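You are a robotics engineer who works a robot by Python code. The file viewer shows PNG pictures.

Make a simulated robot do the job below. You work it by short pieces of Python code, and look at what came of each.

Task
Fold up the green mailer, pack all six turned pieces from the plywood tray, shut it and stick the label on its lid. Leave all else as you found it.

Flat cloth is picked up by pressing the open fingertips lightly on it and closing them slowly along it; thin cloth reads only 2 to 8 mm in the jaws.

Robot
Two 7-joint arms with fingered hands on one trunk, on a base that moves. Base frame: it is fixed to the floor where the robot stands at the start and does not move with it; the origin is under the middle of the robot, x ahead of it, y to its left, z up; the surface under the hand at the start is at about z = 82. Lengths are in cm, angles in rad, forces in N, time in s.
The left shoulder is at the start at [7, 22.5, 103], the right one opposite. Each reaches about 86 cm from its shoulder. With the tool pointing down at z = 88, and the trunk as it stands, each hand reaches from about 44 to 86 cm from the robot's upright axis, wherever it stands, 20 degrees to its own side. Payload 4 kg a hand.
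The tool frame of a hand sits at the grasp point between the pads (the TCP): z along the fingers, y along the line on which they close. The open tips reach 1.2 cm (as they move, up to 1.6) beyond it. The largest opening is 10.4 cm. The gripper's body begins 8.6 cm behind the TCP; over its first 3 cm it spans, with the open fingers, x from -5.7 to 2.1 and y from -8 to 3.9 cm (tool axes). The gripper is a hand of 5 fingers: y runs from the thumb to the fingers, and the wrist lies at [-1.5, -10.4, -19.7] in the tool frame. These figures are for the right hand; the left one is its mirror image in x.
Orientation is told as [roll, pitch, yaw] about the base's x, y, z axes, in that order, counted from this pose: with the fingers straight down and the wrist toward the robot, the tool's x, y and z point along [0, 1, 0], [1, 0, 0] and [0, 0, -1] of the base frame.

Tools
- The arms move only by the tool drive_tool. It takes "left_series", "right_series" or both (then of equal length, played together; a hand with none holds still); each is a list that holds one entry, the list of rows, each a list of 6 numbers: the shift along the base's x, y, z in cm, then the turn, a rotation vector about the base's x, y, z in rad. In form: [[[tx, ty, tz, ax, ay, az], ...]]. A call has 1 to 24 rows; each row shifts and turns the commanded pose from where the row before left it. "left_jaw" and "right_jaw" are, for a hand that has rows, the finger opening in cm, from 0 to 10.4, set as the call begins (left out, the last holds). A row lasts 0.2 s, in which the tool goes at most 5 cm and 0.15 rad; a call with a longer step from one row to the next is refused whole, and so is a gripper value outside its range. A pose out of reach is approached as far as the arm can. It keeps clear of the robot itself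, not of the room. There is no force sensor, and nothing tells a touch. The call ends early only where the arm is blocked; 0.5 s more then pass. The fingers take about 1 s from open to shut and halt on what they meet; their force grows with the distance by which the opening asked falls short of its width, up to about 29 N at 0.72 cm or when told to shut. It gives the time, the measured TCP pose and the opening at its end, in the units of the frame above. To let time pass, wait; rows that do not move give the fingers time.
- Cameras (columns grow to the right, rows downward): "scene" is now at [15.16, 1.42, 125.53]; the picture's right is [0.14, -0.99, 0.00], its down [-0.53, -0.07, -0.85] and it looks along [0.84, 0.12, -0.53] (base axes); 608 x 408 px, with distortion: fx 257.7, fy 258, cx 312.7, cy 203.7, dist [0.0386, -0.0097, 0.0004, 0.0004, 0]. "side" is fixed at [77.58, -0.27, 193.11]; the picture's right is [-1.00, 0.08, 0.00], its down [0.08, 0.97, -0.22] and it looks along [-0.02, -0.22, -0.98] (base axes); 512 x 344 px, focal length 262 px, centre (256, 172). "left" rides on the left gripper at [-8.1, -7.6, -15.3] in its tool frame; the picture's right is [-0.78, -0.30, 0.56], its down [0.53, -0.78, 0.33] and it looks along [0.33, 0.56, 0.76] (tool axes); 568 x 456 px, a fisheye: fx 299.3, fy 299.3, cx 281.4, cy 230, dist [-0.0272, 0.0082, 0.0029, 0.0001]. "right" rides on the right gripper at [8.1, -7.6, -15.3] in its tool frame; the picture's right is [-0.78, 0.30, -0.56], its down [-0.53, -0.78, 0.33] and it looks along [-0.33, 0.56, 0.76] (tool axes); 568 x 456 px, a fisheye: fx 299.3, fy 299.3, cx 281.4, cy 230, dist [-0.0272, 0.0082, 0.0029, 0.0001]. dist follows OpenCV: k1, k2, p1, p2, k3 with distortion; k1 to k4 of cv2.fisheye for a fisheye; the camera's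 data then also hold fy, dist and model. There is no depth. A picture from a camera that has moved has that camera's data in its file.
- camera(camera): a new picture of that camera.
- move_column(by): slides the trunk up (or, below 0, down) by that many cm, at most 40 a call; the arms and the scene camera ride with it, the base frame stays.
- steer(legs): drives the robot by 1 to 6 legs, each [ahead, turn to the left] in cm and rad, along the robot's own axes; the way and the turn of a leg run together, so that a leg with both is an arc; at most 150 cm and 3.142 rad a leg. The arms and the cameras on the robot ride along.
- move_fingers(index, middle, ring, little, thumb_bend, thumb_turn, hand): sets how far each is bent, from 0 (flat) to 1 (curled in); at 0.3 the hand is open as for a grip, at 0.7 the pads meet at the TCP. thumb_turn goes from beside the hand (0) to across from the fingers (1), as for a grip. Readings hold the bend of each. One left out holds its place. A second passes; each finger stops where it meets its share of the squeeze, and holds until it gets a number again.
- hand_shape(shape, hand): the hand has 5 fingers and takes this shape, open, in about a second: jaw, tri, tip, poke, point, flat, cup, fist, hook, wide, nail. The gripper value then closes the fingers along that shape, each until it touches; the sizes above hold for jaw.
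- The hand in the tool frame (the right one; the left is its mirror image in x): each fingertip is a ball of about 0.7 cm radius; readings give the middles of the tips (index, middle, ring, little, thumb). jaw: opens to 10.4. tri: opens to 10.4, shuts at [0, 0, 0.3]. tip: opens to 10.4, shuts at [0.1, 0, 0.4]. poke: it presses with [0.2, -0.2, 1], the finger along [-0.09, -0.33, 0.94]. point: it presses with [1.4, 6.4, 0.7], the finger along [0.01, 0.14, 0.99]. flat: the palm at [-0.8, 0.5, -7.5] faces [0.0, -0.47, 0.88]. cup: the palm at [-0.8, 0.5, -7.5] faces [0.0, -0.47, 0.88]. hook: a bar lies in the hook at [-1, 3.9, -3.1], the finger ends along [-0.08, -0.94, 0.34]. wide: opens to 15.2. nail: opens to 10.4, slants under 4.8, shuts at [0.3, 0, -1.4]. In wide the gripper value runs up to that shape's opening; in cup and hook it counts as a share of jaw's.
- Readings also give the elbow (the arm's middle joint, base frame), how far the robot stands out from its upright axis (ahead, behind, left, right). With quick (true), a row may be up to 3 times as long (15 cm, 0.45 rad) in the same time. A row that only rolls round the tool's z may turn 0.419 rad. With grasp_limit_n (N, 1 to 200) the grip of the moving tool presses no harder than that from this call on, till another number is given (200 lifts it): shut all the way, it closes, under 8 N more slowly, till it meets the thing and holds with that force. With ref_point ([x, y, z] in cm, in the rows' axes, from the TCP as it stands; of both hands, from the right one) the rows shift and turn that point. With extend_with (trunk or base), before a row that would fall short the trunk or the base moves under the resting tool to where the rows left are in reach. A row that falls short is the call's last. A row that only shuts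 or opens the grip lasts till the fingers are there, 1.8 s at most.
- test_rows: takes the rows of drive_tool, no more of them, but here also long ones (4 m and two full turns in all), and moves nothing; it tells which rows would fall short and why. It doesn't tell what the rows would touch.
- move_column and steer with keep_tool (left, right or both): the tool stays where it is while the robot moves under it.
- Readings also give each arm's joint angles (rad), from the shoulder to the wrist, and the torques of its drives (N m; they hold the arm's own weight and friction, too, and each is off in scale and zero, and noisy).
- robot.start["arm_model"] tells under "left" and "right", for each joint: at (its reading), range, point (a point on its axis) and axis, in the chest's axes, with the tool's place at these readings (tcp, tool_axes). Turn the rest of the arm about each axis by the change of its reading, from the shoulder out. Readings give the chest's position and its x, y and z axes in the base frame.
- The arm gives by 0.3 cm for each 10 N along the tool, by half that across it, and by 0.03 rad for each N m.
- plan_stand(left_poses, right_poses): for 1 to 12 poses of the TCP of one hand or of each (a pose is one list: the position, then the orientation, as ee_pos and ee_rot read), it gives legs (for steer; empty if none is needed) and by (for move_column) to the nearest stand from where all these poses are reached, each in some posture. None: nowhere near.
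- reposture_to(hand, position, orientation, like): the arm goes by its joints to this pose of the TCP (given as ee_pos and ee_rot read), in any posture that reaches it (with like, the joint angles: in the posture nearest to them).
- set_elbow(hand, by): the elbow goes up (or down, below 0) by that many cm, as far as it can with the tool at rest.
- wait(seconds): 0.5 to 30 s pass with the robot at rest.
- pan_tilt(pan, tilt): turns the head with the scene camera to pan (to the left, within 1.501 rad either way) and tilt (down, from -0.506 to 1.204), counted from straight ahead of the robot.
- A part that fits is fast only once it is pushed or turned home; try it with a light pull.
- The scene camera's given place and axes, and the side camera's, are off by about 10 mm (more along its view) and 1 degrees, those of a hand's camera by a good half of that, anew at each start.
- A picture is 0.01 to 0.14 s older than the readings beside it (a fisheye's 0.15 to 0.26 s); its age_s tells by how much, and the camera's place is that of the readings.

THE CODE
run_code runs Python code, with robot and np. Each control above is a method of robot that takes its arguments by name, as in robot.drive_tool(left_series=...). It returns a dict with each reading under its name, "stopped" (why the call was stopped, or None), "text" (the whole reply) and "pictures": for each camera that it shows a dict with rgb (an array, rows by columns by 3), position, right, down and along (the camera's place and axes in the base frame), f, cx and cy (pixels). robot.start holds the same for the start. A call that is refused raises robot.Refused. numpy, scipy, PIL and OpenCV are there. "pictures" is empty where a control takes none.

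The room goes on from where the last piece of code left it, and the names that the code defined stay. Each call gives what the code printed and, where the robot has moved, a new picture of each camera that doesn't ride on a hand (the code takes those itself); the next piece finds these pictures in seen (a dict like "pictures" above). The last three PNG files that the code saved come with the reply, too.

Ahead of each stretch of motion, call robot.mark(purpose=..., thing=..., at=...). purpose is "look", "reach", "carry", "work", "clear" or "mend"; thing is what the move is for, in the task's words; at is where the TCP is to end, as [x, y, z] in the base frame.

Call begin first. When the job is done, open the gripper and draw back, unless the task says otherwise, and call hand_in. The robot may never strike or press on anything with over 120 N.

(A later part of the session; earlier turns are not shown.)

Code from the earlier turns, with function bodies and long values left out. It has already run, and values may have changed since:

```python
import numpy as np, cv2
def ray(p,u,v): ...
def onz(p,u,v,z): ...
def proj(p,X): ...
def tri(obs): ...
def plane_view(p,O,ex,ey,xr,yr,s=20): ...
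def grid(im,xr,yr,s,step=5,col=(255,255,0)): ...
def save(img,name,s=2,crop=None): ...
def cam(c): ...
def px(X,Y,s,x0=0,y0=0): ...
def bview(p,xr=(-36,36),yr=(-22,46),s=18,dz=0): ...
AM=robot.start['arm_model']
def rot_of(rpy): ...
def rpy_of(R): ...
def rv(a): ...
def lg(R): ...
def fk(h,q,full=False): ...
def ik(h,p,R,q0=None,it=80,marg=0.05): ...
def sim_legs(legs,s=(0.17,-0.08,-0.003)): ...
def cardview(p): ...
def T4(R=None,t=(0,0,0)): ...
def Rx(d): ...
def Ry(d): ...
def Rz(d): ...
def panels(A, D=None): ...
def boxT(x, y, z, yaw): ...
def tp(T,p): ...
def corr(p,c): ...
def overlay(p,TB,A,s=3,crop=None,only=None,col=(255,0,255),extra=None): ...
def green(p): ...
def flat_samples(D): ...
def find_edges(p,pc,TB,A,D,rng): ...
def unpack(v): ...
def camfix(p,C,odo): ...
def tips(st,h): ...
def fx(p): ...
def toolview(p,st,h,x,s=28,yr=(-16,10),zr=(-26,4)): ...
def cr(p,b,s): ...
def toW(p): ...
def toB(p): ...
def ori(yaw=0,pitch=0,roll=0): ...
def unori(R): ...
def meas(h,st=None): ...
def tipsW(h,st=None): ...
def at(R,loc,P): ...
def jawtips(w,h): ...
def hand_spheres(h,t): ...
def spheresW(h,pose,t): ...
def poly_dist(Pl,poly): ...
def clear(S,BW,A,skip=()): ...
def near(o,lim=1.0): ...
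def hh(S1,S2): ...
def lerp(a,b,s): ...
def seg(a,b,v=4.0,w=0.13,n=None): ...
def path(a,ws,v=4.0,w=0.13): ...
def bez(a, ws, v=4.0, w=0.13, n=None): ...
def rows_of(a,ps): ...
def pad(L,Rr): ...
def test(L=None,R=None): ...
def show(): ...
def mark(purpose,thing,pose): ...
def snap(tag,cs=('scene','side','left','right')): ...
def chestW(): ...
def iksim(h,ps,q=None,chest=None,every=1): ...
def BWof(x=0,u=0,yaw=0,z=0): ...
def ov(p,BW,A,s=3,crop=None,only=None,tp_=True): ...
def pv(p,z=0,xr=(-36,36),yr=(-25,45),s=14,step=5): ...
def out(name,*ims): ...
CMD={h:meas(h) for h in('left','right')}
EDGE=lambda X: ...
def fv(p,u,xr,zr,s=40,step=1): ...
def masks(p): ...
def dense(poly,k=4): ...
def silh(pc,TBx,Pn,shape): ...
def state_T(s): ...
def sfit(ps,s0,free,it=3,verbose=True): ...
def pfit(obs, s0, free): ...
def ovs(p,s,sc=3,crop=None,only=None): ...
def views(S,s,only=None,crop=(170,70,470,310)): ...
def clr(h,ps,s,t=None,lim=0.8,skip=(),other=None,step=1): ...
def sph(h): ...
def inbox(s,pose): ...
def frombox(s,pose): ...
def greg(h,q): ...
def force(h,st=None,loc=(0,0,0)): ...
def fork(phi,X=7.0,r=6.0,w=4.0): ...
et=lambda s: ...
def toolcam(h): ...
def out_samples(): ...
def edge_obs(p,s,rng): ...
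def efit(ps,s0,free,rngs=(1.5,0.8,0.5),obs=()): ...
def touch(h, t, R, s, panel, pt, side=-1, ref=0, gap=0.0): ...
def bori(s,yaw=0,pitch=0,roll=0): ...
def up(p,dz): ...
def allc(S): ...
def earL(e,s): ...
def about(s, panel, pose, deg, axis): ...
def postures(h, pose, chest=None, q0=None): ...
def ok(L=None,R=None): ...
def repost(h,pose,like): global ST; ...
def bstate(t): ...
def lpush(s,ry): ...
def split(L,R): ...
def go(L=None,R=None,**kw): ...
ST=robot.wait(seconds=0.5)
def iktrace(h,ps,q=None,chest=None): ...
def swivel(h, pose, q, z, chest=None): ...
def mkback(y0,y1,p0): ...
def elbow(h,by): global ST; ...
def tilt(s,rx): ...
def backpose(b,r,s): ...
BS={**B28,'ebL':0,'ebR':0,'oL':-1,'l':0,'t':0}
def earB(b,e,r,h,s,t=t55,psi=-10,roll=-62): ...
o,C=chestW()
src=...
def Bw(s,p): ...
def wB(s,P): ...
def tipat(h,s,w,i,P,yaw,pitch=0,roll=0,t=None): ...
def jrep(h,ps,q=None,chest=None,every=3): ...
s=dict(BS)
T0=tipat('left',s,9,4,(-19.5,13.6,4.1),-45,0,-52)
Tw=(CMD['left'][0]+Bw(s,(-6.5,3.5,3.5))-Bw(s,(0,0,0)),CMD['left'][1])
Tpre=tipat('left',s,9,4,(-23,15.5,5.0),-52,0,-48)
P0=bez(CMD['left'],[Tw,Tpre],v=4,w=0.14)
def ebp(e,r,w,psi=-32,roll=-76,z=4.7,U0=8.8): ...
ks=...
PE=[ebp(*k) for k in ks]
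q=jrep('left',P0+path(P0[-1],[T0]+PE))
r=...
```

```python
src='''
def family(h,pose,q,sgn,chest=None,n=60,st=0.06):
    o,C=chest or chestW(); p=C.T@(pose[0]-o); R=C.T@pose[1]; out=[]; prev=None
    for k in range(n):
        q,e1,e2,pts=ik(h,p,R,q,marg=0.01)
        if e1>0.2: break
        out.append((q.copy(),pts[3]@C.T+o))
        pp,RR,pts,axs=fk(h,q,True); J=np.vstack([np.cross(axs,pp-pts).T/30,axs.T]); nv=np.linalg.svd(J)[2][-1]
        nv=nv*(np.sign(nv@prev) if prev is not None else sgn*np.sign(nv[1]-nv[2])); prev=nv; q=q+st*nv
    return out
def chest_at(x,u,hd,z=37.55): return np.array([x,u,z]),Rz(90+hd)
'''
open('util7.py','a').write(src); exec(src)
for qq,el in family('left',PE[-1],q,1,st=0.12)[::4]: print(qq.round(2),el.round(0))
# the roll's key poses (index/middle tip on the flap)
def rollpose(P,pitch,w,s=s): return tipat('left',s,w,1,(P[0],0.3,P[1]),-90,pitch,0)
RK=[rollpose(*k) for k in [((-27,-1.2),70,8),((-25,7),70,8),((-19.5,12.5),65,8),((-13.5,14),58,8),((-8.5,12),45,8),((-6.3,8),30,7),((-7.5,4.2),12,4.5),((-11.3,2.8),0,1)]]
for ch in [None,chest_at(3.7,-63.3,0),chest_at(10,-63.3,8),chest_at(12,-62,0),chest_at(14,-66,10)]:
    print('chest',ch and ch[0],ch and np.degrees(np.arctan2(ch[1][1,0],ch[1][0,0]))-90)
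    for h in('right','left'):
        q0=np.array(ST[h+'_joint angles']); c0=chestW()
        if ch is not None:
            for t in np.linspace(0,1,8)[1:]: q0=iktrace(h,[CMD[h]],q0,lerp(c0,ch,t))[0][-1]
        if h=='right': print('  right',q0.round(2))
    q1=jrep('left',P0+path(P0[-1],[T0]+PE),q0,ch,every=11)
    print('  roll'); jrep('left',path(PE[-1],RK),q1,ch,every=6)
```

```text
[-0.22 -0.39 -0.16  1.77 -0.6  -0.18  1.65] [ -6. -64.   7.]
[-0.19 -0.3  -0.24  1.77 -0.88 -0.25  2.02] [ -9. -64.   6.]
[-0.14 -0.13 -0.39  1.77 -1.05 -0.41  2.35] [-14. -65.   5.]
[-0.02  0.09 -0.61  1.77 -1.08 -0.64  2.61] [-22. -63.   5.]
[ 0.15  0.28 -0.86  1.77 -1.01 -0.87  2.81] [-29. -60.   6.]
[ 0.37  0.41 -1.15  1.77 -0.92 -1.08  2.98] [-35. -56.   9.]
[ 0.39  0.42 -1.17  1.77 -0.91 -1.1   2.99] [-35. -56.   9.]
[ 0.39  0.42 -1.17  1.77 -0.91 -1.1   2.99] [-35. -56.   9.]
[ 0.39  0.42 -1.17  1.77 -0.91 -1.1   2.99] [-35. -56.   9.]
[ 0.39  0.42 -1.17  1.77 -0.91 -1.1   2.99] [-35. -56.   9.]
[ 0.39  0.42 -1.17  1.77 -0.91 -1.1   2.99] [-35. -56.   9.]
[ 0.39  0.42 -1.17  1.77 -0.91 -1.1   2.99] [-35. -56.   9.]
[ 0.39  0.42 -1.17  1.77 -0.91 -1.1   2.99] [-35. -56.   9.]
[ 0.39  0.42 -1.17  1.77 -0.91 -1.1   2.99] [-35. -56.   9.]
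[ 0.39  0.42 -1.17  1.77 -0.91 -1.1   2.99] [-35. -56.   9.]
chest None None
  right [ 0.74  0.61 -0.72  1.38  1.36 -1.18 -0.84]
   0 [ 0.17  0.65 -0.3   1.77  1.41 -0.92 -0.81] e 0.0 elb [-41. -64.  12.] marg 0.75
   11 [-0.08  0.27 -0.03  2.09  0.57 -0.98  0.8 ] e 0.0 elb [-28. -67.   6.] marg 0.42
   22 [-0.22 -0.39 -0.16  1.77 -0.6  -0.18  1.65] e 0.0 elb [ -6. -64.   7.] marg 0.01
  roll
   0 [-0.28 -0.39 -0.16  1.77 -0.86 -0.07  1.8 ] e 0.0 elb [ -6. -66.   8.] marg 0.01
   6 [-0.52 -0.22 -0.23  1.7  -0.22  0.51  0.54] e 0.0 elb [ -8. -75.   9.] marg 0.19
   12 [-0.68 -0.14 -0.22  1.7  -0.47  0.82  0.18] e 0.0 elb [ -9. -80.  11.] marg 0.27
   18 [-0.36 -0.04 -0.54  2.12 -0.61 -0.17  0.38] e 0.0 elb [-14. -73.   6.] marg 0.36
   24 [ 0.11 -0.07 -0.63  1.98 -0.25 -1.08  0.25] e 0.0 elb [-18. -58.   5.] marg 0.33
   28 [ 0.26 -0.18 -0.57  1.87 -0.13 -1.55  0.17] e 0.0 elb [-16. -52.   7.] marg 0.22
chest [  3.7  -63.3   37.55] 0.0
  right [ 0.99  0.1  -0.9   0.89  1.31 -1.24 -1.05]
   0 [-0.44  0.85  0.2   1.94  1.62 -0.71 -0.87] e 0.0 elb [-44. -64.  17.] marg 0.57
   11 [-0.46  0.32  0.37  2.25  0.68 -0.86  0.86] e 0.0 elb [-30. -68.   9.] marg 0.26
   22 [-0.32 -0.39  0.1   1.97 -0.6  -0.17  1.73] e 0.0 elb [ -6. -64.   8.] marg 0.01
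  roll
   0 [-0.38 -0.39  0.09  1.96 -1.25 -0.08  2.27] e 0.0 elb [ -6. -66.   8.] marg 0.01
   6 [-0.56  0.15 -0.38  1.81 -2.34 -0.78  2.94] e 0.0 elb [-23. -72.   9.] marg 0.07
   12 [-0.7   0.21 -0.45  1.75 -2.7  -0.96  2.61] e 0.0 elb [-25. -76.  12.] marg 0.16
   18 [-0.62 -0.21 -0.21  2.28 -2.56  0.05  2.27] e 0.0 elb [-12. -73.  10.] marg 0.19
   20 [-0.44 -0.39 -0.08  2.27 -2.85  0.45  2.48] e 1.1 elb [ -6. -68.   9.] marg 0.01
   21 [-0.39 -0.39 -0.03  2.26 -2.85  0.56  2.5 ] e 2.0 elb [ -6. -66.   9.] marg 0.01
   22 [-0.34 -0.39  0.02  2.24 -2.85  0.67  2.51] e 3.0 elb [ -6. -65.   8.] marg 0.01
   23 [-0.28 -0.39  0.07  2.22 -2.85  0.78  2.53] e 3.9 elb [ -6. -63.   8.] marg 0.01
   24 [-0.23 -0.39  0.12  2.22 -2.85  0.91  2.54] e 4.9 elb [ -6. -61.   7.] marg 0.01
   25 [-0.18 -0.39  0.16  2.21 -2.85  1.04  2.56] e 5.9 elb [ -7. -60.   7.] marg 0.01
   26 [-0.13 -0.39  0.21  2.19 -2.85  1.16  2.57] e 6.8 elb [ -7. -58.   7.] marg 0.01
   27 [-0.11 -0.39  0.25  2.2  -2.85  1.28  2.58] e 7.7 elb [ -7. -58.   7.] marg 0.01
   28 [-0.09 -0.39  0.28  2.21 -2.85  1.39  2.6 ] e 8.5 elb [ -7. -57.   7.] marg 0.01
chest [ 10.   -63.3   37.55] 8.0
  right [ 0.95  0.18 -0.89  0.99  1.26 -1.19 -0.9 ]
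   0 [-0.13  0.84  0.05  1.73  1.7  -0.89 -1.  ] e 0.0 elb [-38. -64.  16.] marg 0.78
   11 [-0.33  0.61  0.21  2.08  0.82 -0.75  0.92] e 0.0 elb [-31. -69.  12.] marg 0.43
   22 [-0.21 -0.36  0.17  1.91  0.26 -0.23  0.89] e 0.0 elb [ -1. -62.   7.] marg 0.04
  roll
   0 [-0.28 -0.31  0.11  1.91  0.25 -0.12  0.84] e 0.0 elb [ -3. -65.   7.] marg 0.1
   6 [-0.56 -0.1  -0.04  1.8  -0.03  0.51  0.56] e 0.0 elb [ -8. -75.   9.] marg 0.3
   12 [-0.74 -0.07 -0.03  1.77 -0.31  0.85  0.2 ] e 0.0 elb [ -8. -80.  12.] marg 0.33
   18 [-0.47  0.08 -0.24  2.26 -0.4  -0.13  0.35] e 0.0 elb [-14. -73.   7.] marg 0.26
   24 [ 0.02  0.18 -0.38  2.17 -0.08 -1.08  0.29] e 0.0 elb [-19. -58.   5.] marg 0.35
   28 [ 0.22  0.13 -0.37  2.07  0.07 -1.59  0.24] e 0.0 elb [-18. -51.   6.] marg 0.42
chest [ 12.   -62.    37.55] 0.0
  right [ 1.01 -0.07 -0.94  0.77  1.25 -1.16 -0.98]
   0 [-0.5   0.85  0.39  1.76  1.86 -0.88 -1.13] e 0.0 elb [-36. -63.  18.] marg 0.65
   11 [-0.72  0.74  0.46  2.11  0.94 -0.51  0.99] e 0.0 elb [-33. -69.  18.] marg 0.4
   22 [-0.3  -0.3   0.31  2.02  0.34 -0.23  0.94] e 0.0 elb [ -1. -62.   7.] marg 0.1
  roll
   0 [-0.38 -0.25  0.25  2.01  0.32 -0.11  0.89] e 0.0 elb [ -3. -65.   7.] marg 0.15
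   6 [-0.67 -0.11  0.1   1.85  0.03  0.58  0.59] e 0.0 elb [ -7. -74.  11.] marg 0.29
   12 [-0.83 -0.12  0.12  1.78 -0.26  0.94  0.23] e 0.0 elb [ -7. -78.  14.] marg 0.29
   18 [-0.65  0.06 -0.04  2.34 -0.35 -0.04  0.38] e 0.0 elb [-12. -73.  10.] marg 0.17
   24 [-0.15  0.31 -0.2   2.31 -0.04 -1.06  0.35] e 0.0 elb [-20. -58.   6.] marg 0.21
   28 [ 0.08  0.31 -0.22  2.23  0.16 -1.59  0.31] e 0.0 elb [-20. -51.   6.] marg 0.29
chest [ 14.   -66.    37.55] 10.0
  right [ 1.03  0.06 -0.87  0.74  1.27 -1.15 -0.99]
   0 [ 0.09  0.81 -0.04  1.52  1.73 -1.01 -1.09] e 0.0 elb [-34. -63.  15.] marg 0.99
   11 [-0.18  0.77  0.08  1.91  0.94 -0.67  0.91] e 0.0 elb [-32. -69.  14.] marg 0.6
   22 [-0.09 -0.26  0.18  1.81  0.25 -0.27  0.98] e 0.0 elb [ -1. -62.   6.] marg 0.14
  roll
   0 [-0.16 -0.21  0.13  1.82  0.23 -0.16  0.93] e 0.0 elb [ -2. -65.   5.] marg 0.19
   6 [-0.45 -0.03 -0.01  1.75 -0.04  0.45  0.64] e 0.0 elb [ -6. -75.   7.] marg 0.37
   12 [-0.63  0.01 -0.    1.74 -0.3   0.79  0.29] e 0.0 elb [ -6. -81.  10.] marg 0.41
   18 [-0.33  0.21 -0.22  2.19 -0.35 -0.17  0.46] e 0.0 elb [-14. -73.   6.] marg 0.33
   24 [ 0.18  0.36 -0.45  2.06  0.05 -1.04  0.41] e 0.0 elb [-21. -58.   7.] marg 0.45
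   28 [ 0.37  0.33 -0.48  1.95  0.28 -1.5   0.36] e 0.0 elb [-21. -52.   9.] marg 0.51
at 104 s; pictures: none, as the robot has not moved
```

```python
qpre=iktrace('left',P0)[0][-1]
for psi in(-38,-32,-26):
  for roll in(-64,-70,-76):
    for z in(3.8,4.4):
        a=np.radians(psi); 
        best=None
        for w in np.arange(2.5,6,0.1):
            p=ebp(147,5.3,w,psi,roll,z); t=jawtips(w,'left'); Sx=spheresW('left',p,t); ss={**s,'b':90,'ebL':147}
            U=wB(s,p[0]+t@p[1].T)[0,1]
            if U>=9.6: break
        Q,E,El=iktrace('left',path(P0[-1],[T0,ebp(40,6.6,9,psi-8,roll+6,z),ebp(80,5.8,9,psi-3,roll,z),p]),qpre)
        print(psi,roll,z,'w',round(w,1),near(clear(Sx,state_T(ss),ss),0.8),Q[-1].round(2),El[-1].round(0))
```

```text
-38 -64 3.8 w 4.5 {'ebL': (-0.8, 14), 'b': (-0.6, 14), 'dL': (-0.4, 22), 'table': (0.4, 3), 'l': (0.4, 14)} [-0.04 -0.2  -0.16  1.84  0.17 -0.66  0.89] [-14. -61.   5.]
-38 -64 4.4 w 4.5 {'ebL': (-0.8, 14), 'dL': (-0.7, 14), 'b': (-0.6, 14), 'l': (0.2, 14)} [-0.04 -0.2  -0.16  1.86  0.16 -0.68  0.9 ] [-14. -61.   5.]
-38 -70 3.8 w 4.4 {'ebL': (-0.6, 14), 'b': (-0.4, 14), 'table': (0.0, 3), 'dL': (0.5, 14)} [-0.06 -0.19 -0.14  1.81  0.32 -0.54  0.83] [-14. -62.   5.]
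-38 -70 4.4 w 4.4 {'ebL': (-0.6, 14), 'b': (-0.4, 14), 'dL': (-0.1, 14), 'table': (0.6, 3), 'l': (0.6, 14)} [-0.06 -0.19 -0.14  1.82  0.31 -0.56  0.84] [-14. -62.   5.]
-38 -76 3.8 w 4.4 {'ebL': (-0.4, 14), 'table': (-0.3, 3), 'b': (-0.3, 14)} [-0.07 -0.15 -0.15  1.76  0.5  -0.42  0.75] [-15. -62.   5.]
-38 -76 4.4 w 4.4 {'ebL': (-0.4, 14), 'b': (-0.3, 14), 'table': (0.3, 3), 'dL': (0.5, 14)} [-0.07 -0.16 -0.15  1.78  0.49 -0.44  0.76] [-15. -62.   5.]
-32 -64 3.8 w 4.0 {'ebL': (-0.3, 4), 'dL': (-0.2, 14), 'b': (0.0, 0), 'table': (0.4, 3)} [-0.1  -0.31 -0.14  1.87 -0.   -0.62  0.95] [-10. -62.   6.]
-32 -64 4.4 w 4.0 {'dL': (-0.7, 14), 'ebL': (-0.3, 4), 'b': (0.0, 0)} [-0.1  -0.31 -0.14  1.88 -0.01 -0.63  0.96] [-10. -61.   6.]
-32 -70 3.8 w 4.0 {'ebL': (-0.3, 4), 'table': (0.0, 3), 'b': (0.1, 0), 'dL': (0.6, 14)} [-0.12 -0.3  -0.12  1.83  0.16 -0.49  0.87] [-10. -62.   6.]
-32 -70 4.4 w 4.0 {'ebL': (-0.3, 4), 'b': (0.1, 0), 'dL': (0.1, 14), 'table': (0.6, 3)} [-0.12 -0.3  -0.12  1.85  0.14 -0.51  0.89] [-10. -62.   6.]
-32 -76 3.8 w 3.9 {'table': (-0.3, 3), 'ebL': (-0.3, 4), 'b': (0.0, 0)} [-0.13 -0.26 -0.12  1.78  0.34 -0.37  0.8 ] [-11. -63.   6.]
-32 -76 4.4 w 3.9 {'ebL': (-0.3, 4), 'b': (0.0, 0), 'table': (0.3, 3)} [-0.13 -0.27 -0.12  1.8   0.32 -0.39  0.81] [-11. -63.   6.]
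-26 -64 3.8 w 3.7 {'ebL': (-0.3, 4), 'dL': (0.0, 14), 'b': (0.1, 0)} [-0.14 -0.39 -0.15  1.87 -0.2  -0.56  1.06] [ -7. -62.   7.]
-26 -64 4.4 w 3.7 {'dL': (-0.4, 14), 'ebL': (-0.3, 4), 'b': (0.1, 0)} [-0.14 -0.39 -0.15  1.89 -0.21 -0.58  1.07] [ -7. -62.   7.]
-26 -70 3.8 w 3.6 {'ebL': (-0.3, 4), 'b': (0.0, 0), 'table': (0.4, 3)} [-0.17 -0.39 -0.12  1.84 -0.05 -0.43  0.98] [ -7. -63.   7.]
-26 -70 4.4 w 3.6 {'ebL': (-0.3, 4), 'b': (0.0, 0), 'dL': (0.5, 14)} [-0.17 -0.39 -0.12  1.85 -0.06 -0.45  1.  ] [ -7. -63.   7.]
-26 -76 3.8 w 3.6 {'ebL': (-0.3, 4), 'table': (-0.0, 3), 'b': (0.0, 0)} [-0.18 -0.38 -0.1   1.79  0.18 -0.31  0.84] [ -7. -63.   7.]
-26 -76 4.4 w 3.6 {'ebL': (-0.3, 4), 'b': (0.0, 0), 'table': (0.4, 3)} [-0.18 -0.39 -0.1   1.81  0.16 -0.32  0.85] [ -7. -63.   7.]
at 104 s; pictures: none, as the robot has not moved
```

```python
mark('reach','back-left ear of the green mailer',T0)
ST=robot.hand_shape(shape='wide',hand='left'); ST=robot.wait(seconds=0.5)
print(ST['left_fingertips'],ST['left_bend'],ST['left_width'])
S=snap('wide'); show()
s=sfit(allc(S),BS,['b','l'])
views(S,s); print(near(clear(sph('left'),state_T(s),s),3))
```

```text
[[-0.63, 8.28, -1.4], [1.13, 8.27, -1.32], [2.8, 8.42, -1.66], [4.56, 7.82, -3.87], [-0.05, -8.38, -1.5]] [0.14, 0.16, 0.13, 0.0, 0.0, 1.0] 15.22
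left p [-26.78 -18.3   -1.2 ] ypr [-42.1  22.1   0.3] err [-0.08 -0.03  0.05] [0.3 0.1 0. ] w 15.22 q [0.248, 0.588, -0.367, 1.676, 1.382, -0.932, -0.908] elb [-39. -61.  11.]
right p [ 1.77 -2.19  0.95] ypr [87.5  2.3 -0.8] err [-0.31  0.13  1.2 ] [ 0.9  2.3 -0.2] w 9.25 q [0.744, 0.609, -0.726, 1.377, 1.363, -1.183, -0.841] elb [ 33. -25.  18.]
sfit 12125 -> 2269 {'b': 53.19, 'l': 3.14}
{'l': (0.7, 11), 'dL': (0.9, 11), 'b': (1.0, 0), 'ebL': (1.1, 10), 'table': (2.8, 1)}
at 106 s; pictures: scene, side, a.png, b.png
```

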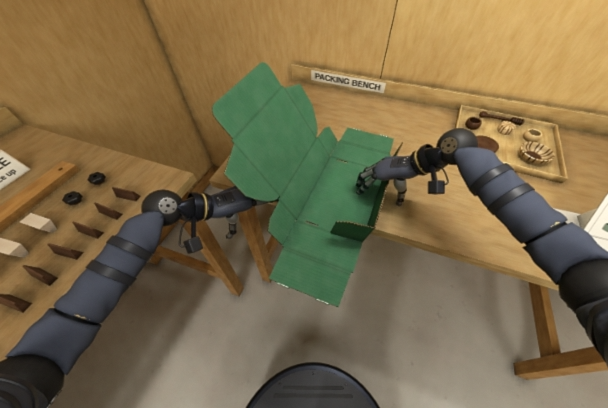

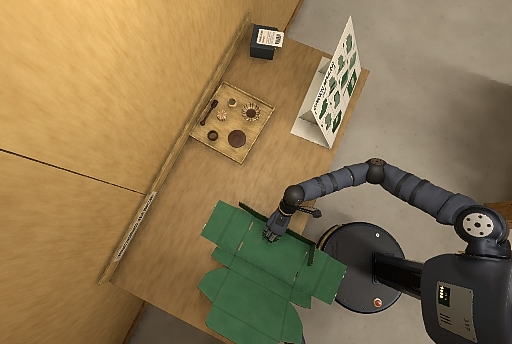

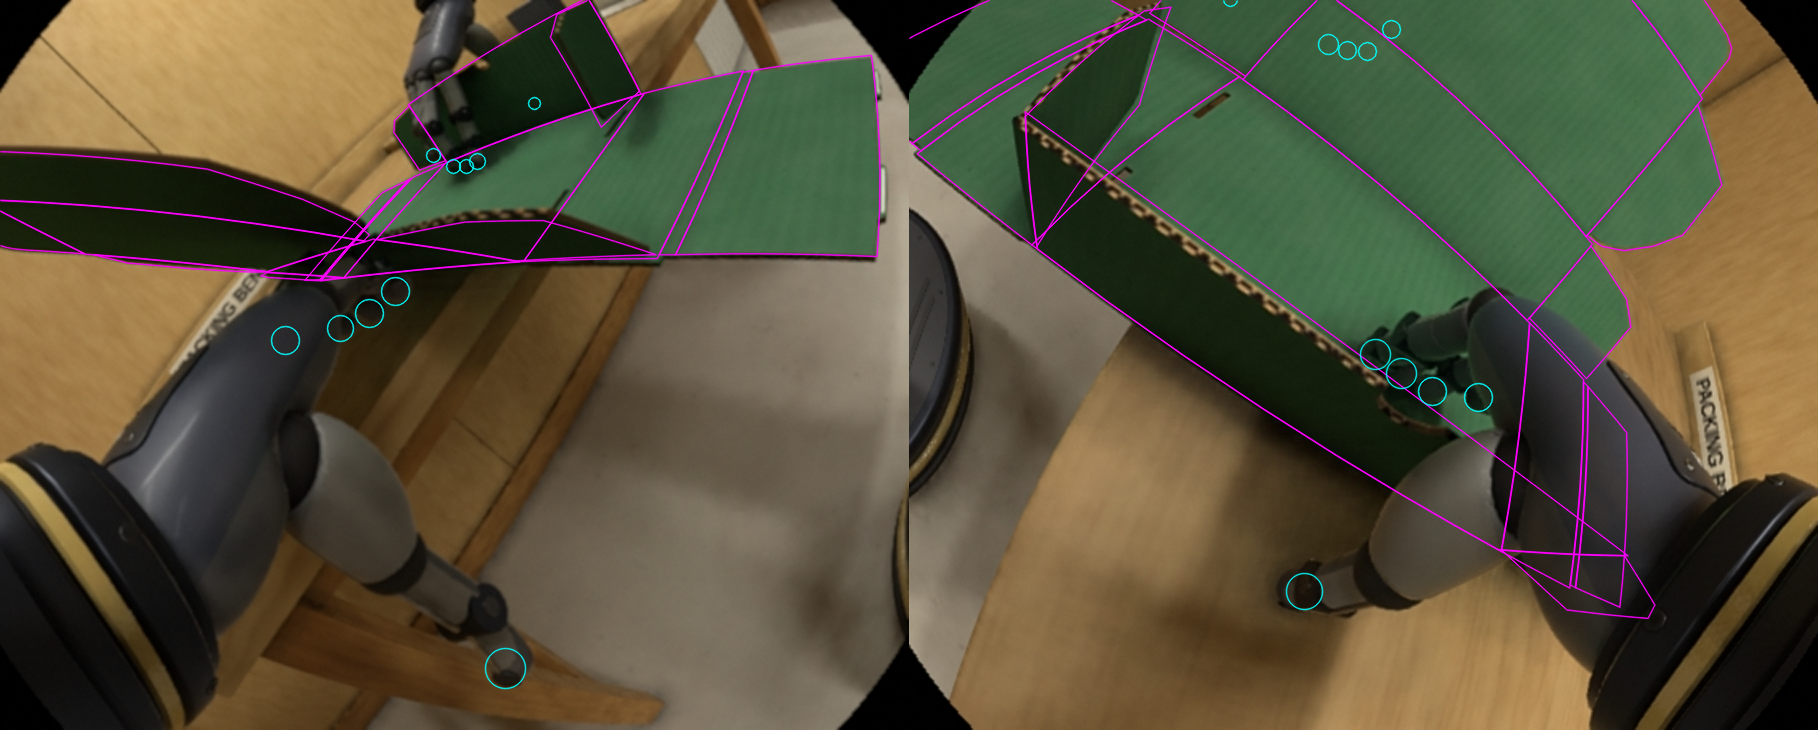

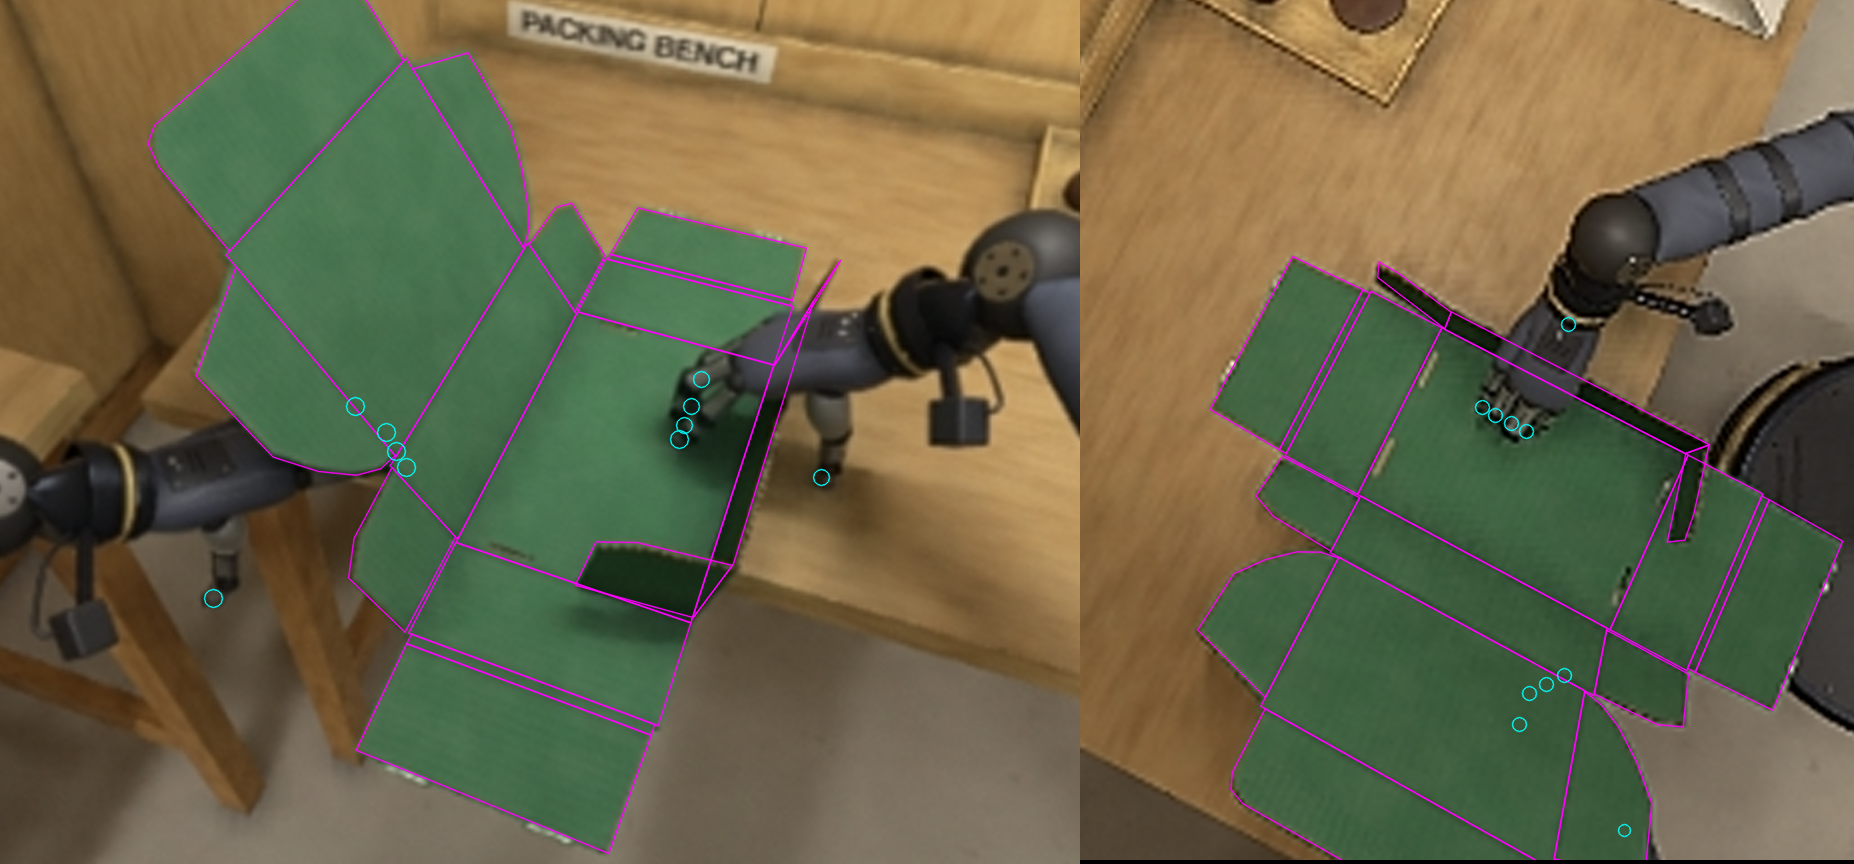

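```python
BS={**BS,'b':55}; s=dict(BS)
T0=tipat('left',s,9,4,(-19.6,13.8,4.0),-52,0,-52)
Tc=lerp(CMD['left'],T0,0.5); Tc=(Tc[0]+Bw(s,(0,2.5,0))-Bw(s,(0,0,0)),Tc[1])
P0=bez(CMD['left'],[Tc,T0],v=3,w=0.14)
for i,p in enumerate(P0):
    w=max(9,15.2-2.0*(i+1)); t=jawtips(w,'left'); t[:,2]-=max(0,w-10.4)*0.35
    Sx=spheresW('left',p,t); print(i,wB(s,p[0]+t@p[1].T)[[0,3,4]].round(1).tolist(),near(clear(Sx,state_T(s),s),1.3))
ks=[(0,6.8,9,-47,-58,4.0),(20,6.8,9,-44,-63,4.0),(40,6.6,9,-40,-67,4.2),(60,6.2,9,-37,-70,4.4),(80,5.8,9,-35,-72,4.5)]
PE=[ebp(*k) for k in ks]; P1=path(T0,PE,v=1.8)
print(len(P0),len(P1)); jrep('left',P0+P1,every=4); print(ok(P0+P1))
```

```text
0 [[-10.3, 14.9, 2.9], [-8.6, 19.9, 4.5], [-21.6, 22.5, -2.8]] {}
1 [[-10.5, 16.1, 2.4], [-9.1, 21.2, 3.4], [-20.9, 21.3, -2.7]] {}
2 [[-11.0, 17.1, 2.2], [-9.9, 22.3, 2.7], [-20.2, 20.3, -2.1]] {}
3 [[-10.8, 17.8, 2.6], [-10.2, 23.1, 2.6], [-20.3, 19.7, -1.5]] {}
4 [[-10.7, 18.4, 3.0], [-10.6, 23.7, 2.6], [-20.4, 19.0, -0.9]] {}
5 [[-10.6, 18.9, 3.4], [-11.0, 24.1, 2.5], [-20.4, 18.3, -0.2]] {}
6 [[-10.5, 19.3, 3.7], [-11.5, 24.4, 2.4], [-20.4, 17.4, 0.6]] {}
7 [[-10.6, 19.6, 3.9], [-12.1, 24.5, 2.2], [-20.3, 16.6, 1.4]] {}
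8 [[-10.7, 19.9, 4.1], [-12.7, 24.3, 2.1], [-20.1, 15.7, 2.2]] {}
9 [[-10.8, 19.9, 4.3], [-13.4, 24.0, 2.0], [-19.9, 14.8, 3.1]] {}
10 [[-11.0, 19.9, 4.4], [-14.0, 23.5, 1.9], [-19.6, 13.8, 4.0]] {'ebL': (1.0, 4)}
11 11
   0 [ 0.23  0.58 -0.34  1.68  1.38 -0.91 -0.79] e 0.0 elb [-39. -62.  11.] marg 0.83
   4 [ 0.12  0.54 -0.23  1.77  1.22 -0.81 -0.22] e 0.0 elb [-37. -64.   9.] marg 0.74
   8 [ 0.01  0.39 -0.11  1.92  0.86 -0.86  0.43] e 0.0 elb [-32. -66.   7.] marg 0.59
   12 [-0.1   0.16 -0.06  2.04  0.57 -0.89  0.76] e 0.0 elb [-24. -67.   5.] marg 0.47
   16 [-0.23 -0.02 -0.1   2.06  0.46 -0.69  0.78] e 0.0 elb [-17. -69.   5.] marg 0.38
   20 [-0.24 -0.18 -0.13  1.98  0.36 -0.54  0.78] e 0.0 elb [-12. -67.   6.] marg 0.22
   21 [-0.22 -0.21 -0.13  1.95  0.34 -0.51  0.78] e 0.0 elb [-11. -66.   6.] marg 0.19
True
at 106 s; pictures: scene, side
```

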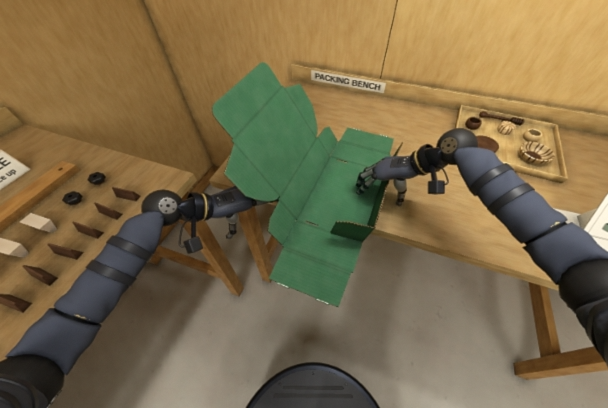

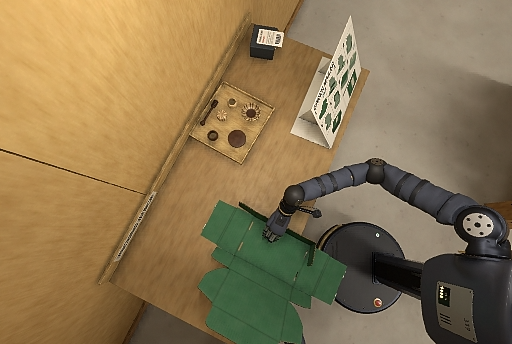

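```python
mark('reach','back-left ear of the green mailer',T0)
go(P0,None,lj=9)
print(ST['left_fingertips'],wB(s,tipsW('left')).round(1))
S=snap('T0'); s=sfit(allc(S),BS,['b','l']); views(S,s); print(near(clear(sph('left'),state_T(s),s),3))
```

```text
left p [-25.7  -18.43   4.34] ypr [ 35.1  -0.2 -52.1] err [-0.14 -0.06  0.19] [-0.  -0.2  0.2] w 9.19 q [-0.037, 0.244, -0.044, 2.012, 0.653, -0.963, 0.716] elb [-28. -65.   6.]
right p [ 1.69 -2.18  0.93] ypr [87.5  2.1 -0.9] err [-0.38  0.14  1.18] [ 0.9  2.1 -0.2] w 9.11 q [0.747, 0.607, -0.728, 1.375, 1.358, -1.185, -0.838] elb [ 33. -25.  18.]
[[-0.68, 5.25, 0.38], [1.16, 5.32, 0.39], [2.72, 5.18, 0.08], [4.2, 4.91, -1.49], [-0.02, -5.32, 0.38]] [[-11.   20.    4.6]
 [-11.7  21.    3.2]
 [-12.5  21.8   2.1]
 [-14.1  23.3   1.9]
 [-19.6  13.8   4.1]]
sfit 3747 -> 3012 {'b': 56.7, 'l': -1.59}
{'ebL': (1.1, 4)}
at 108 s; pictures: scene, side, a.png, b.png
```

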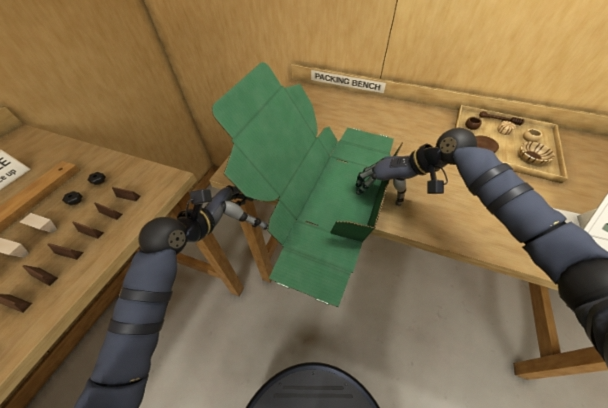

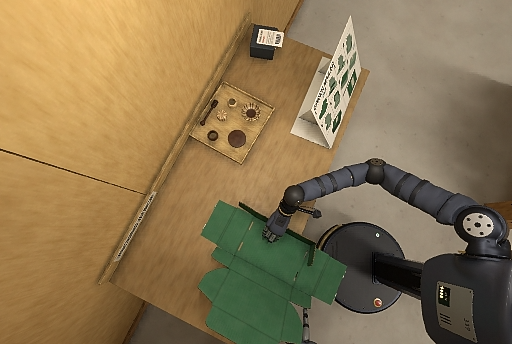

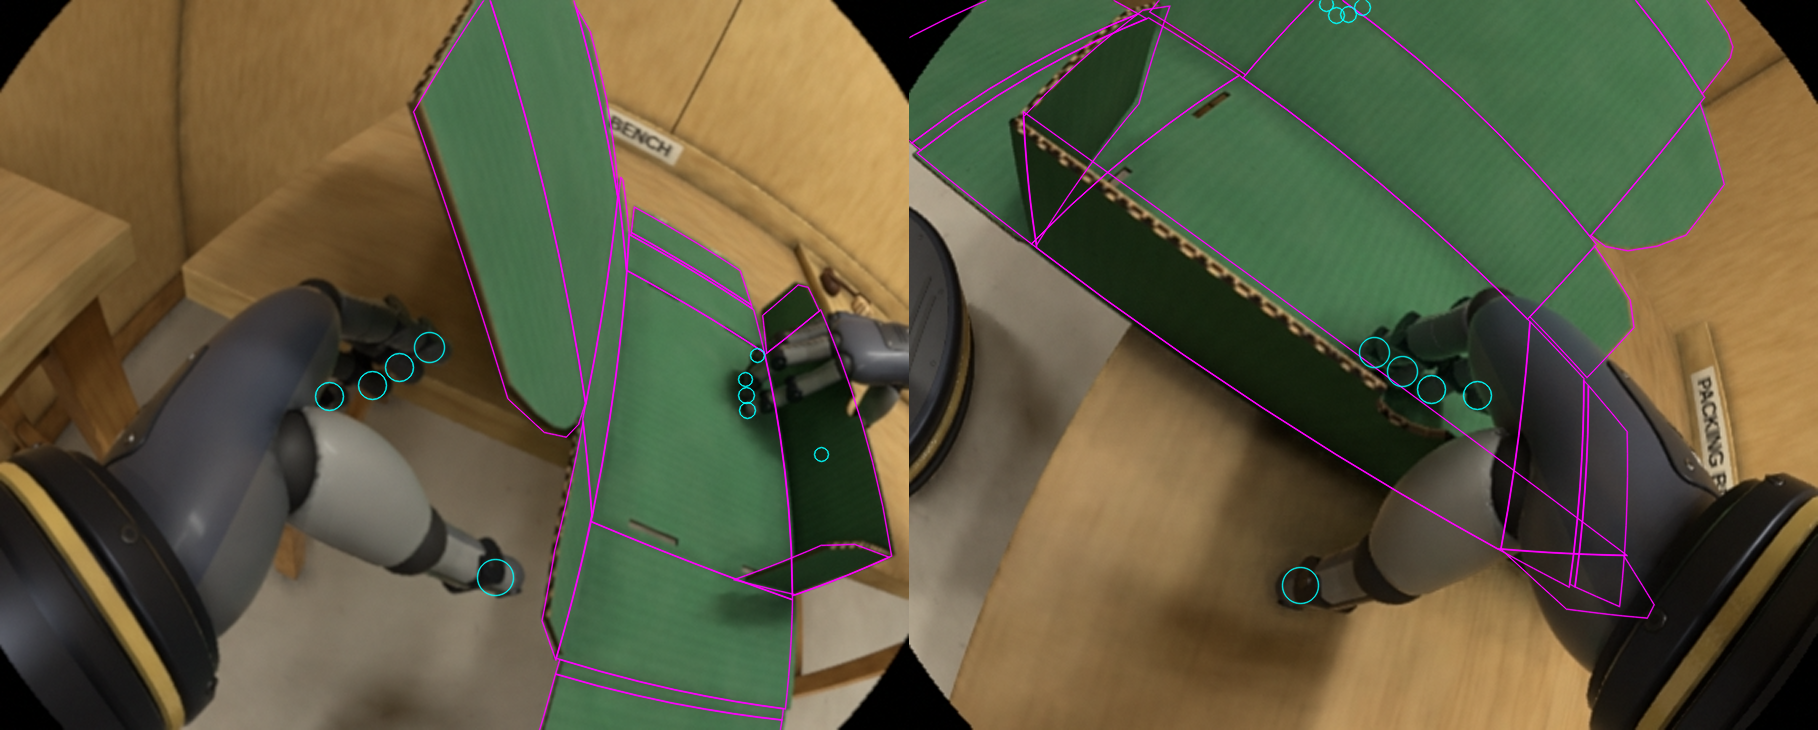

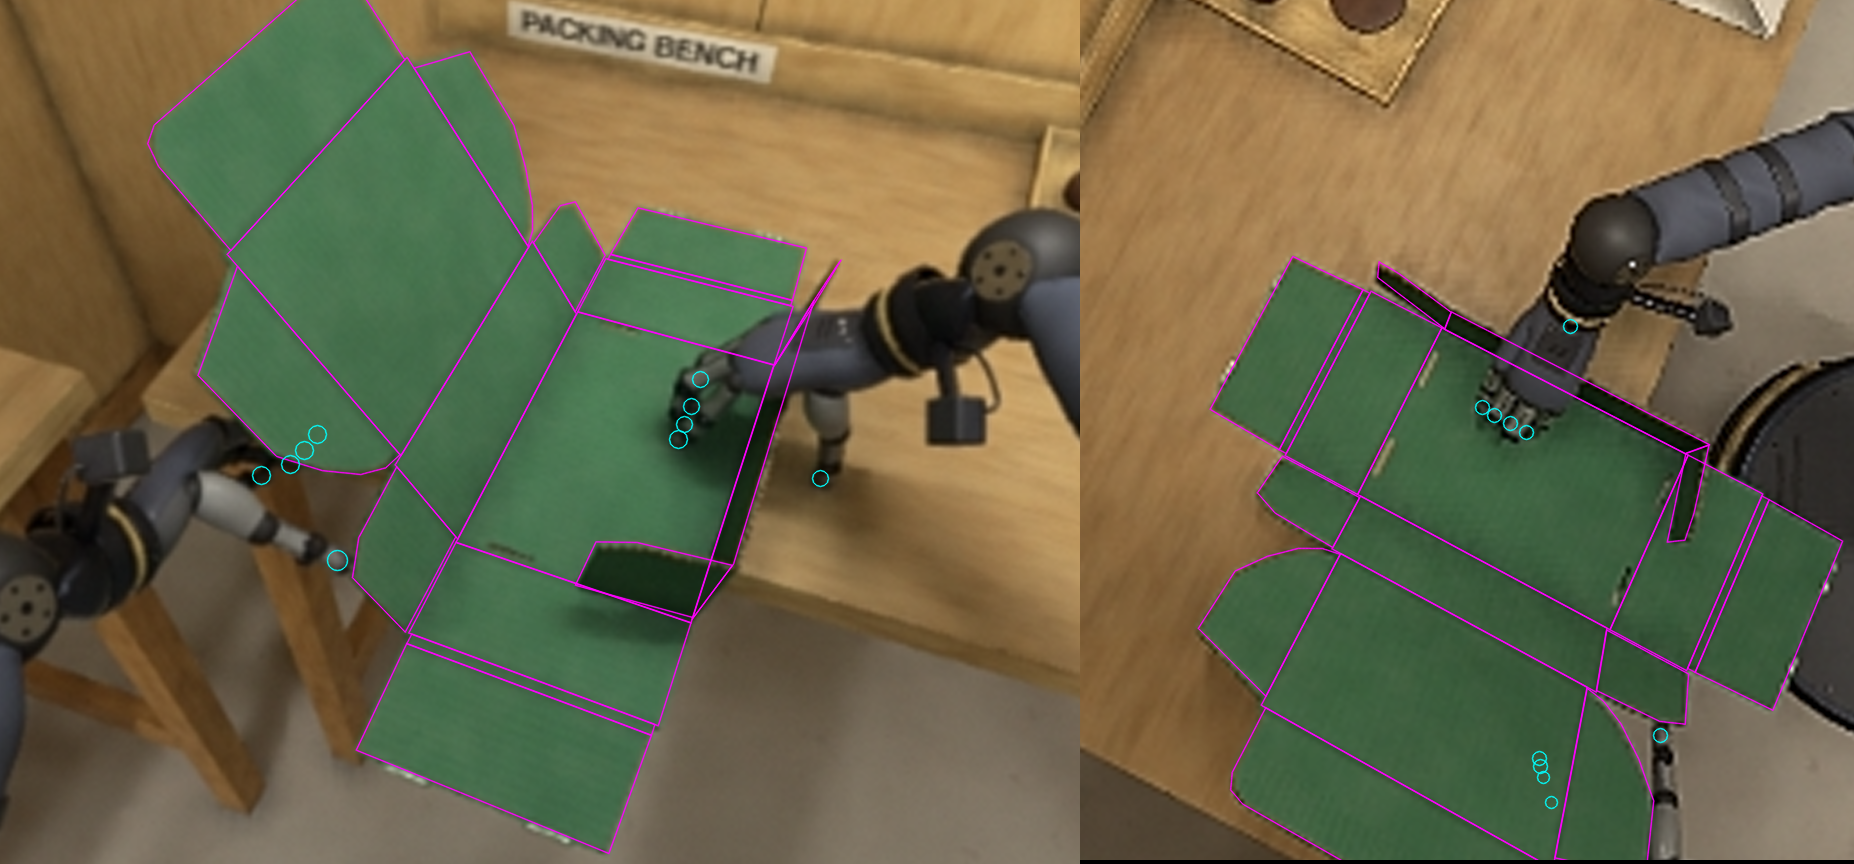

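```python
mark('work','back-left ear of the green mailer',P1[-1])
go(P1,None)
print(force('left'),force('right'),wB(s,tipsW('left')).round(1))
S=snap('e80'); s=sfit(allc(S),{**BS,'b':75,'ebL':80},['b','l','ebL']); views(S,s); print(near(clear(sph('left'),state_T(s),s),3))
```

```text
left p [-15.86 -15.4    4.78] ypr [ 52.1  -0.4 -72. ] err [ 0.01 -0.29  0.2 ] [-0.1 -0.1 -0.1] w 9.25 q [-0.202, -0.042, -0.251, 1.962, 0.12, -0.468, 1.166] elb [-17. -67.   5.]
right p [ 1.74 -2.18  0.94] ypr [87.5  2.3 -0.9] err [-0.34  0.14  1.19] [ 1.   2.3 -0.2] w 9.5 q [0.744, 0.609, -0.726, 1.375, 1.361, -1.182, -0.843] elb [ 34. -25.  18.]
[-0.9 -0.1 -0.7] [-1.   0.2 18.8] [[ -8.6  11.7   5.3]
 [ -9.1  11.8   3.6]
 [ -9.9  12.2   2.2]
 [-11.5  13.2   1.1]
 [-14.8   3.2   4.7]]
sfit 12782 -> 3391 {'b': 69.97, 'l': -1.8, 'ebL': 82.14}
{'b': (0.1, 0), 'ebL': (0.2, 4), 'l': (0.5, 10), 'dL': (0.5, 10), 'table': (2.2, 2)}
at 111 s; pictures: scene, side, a.png, b.png
```

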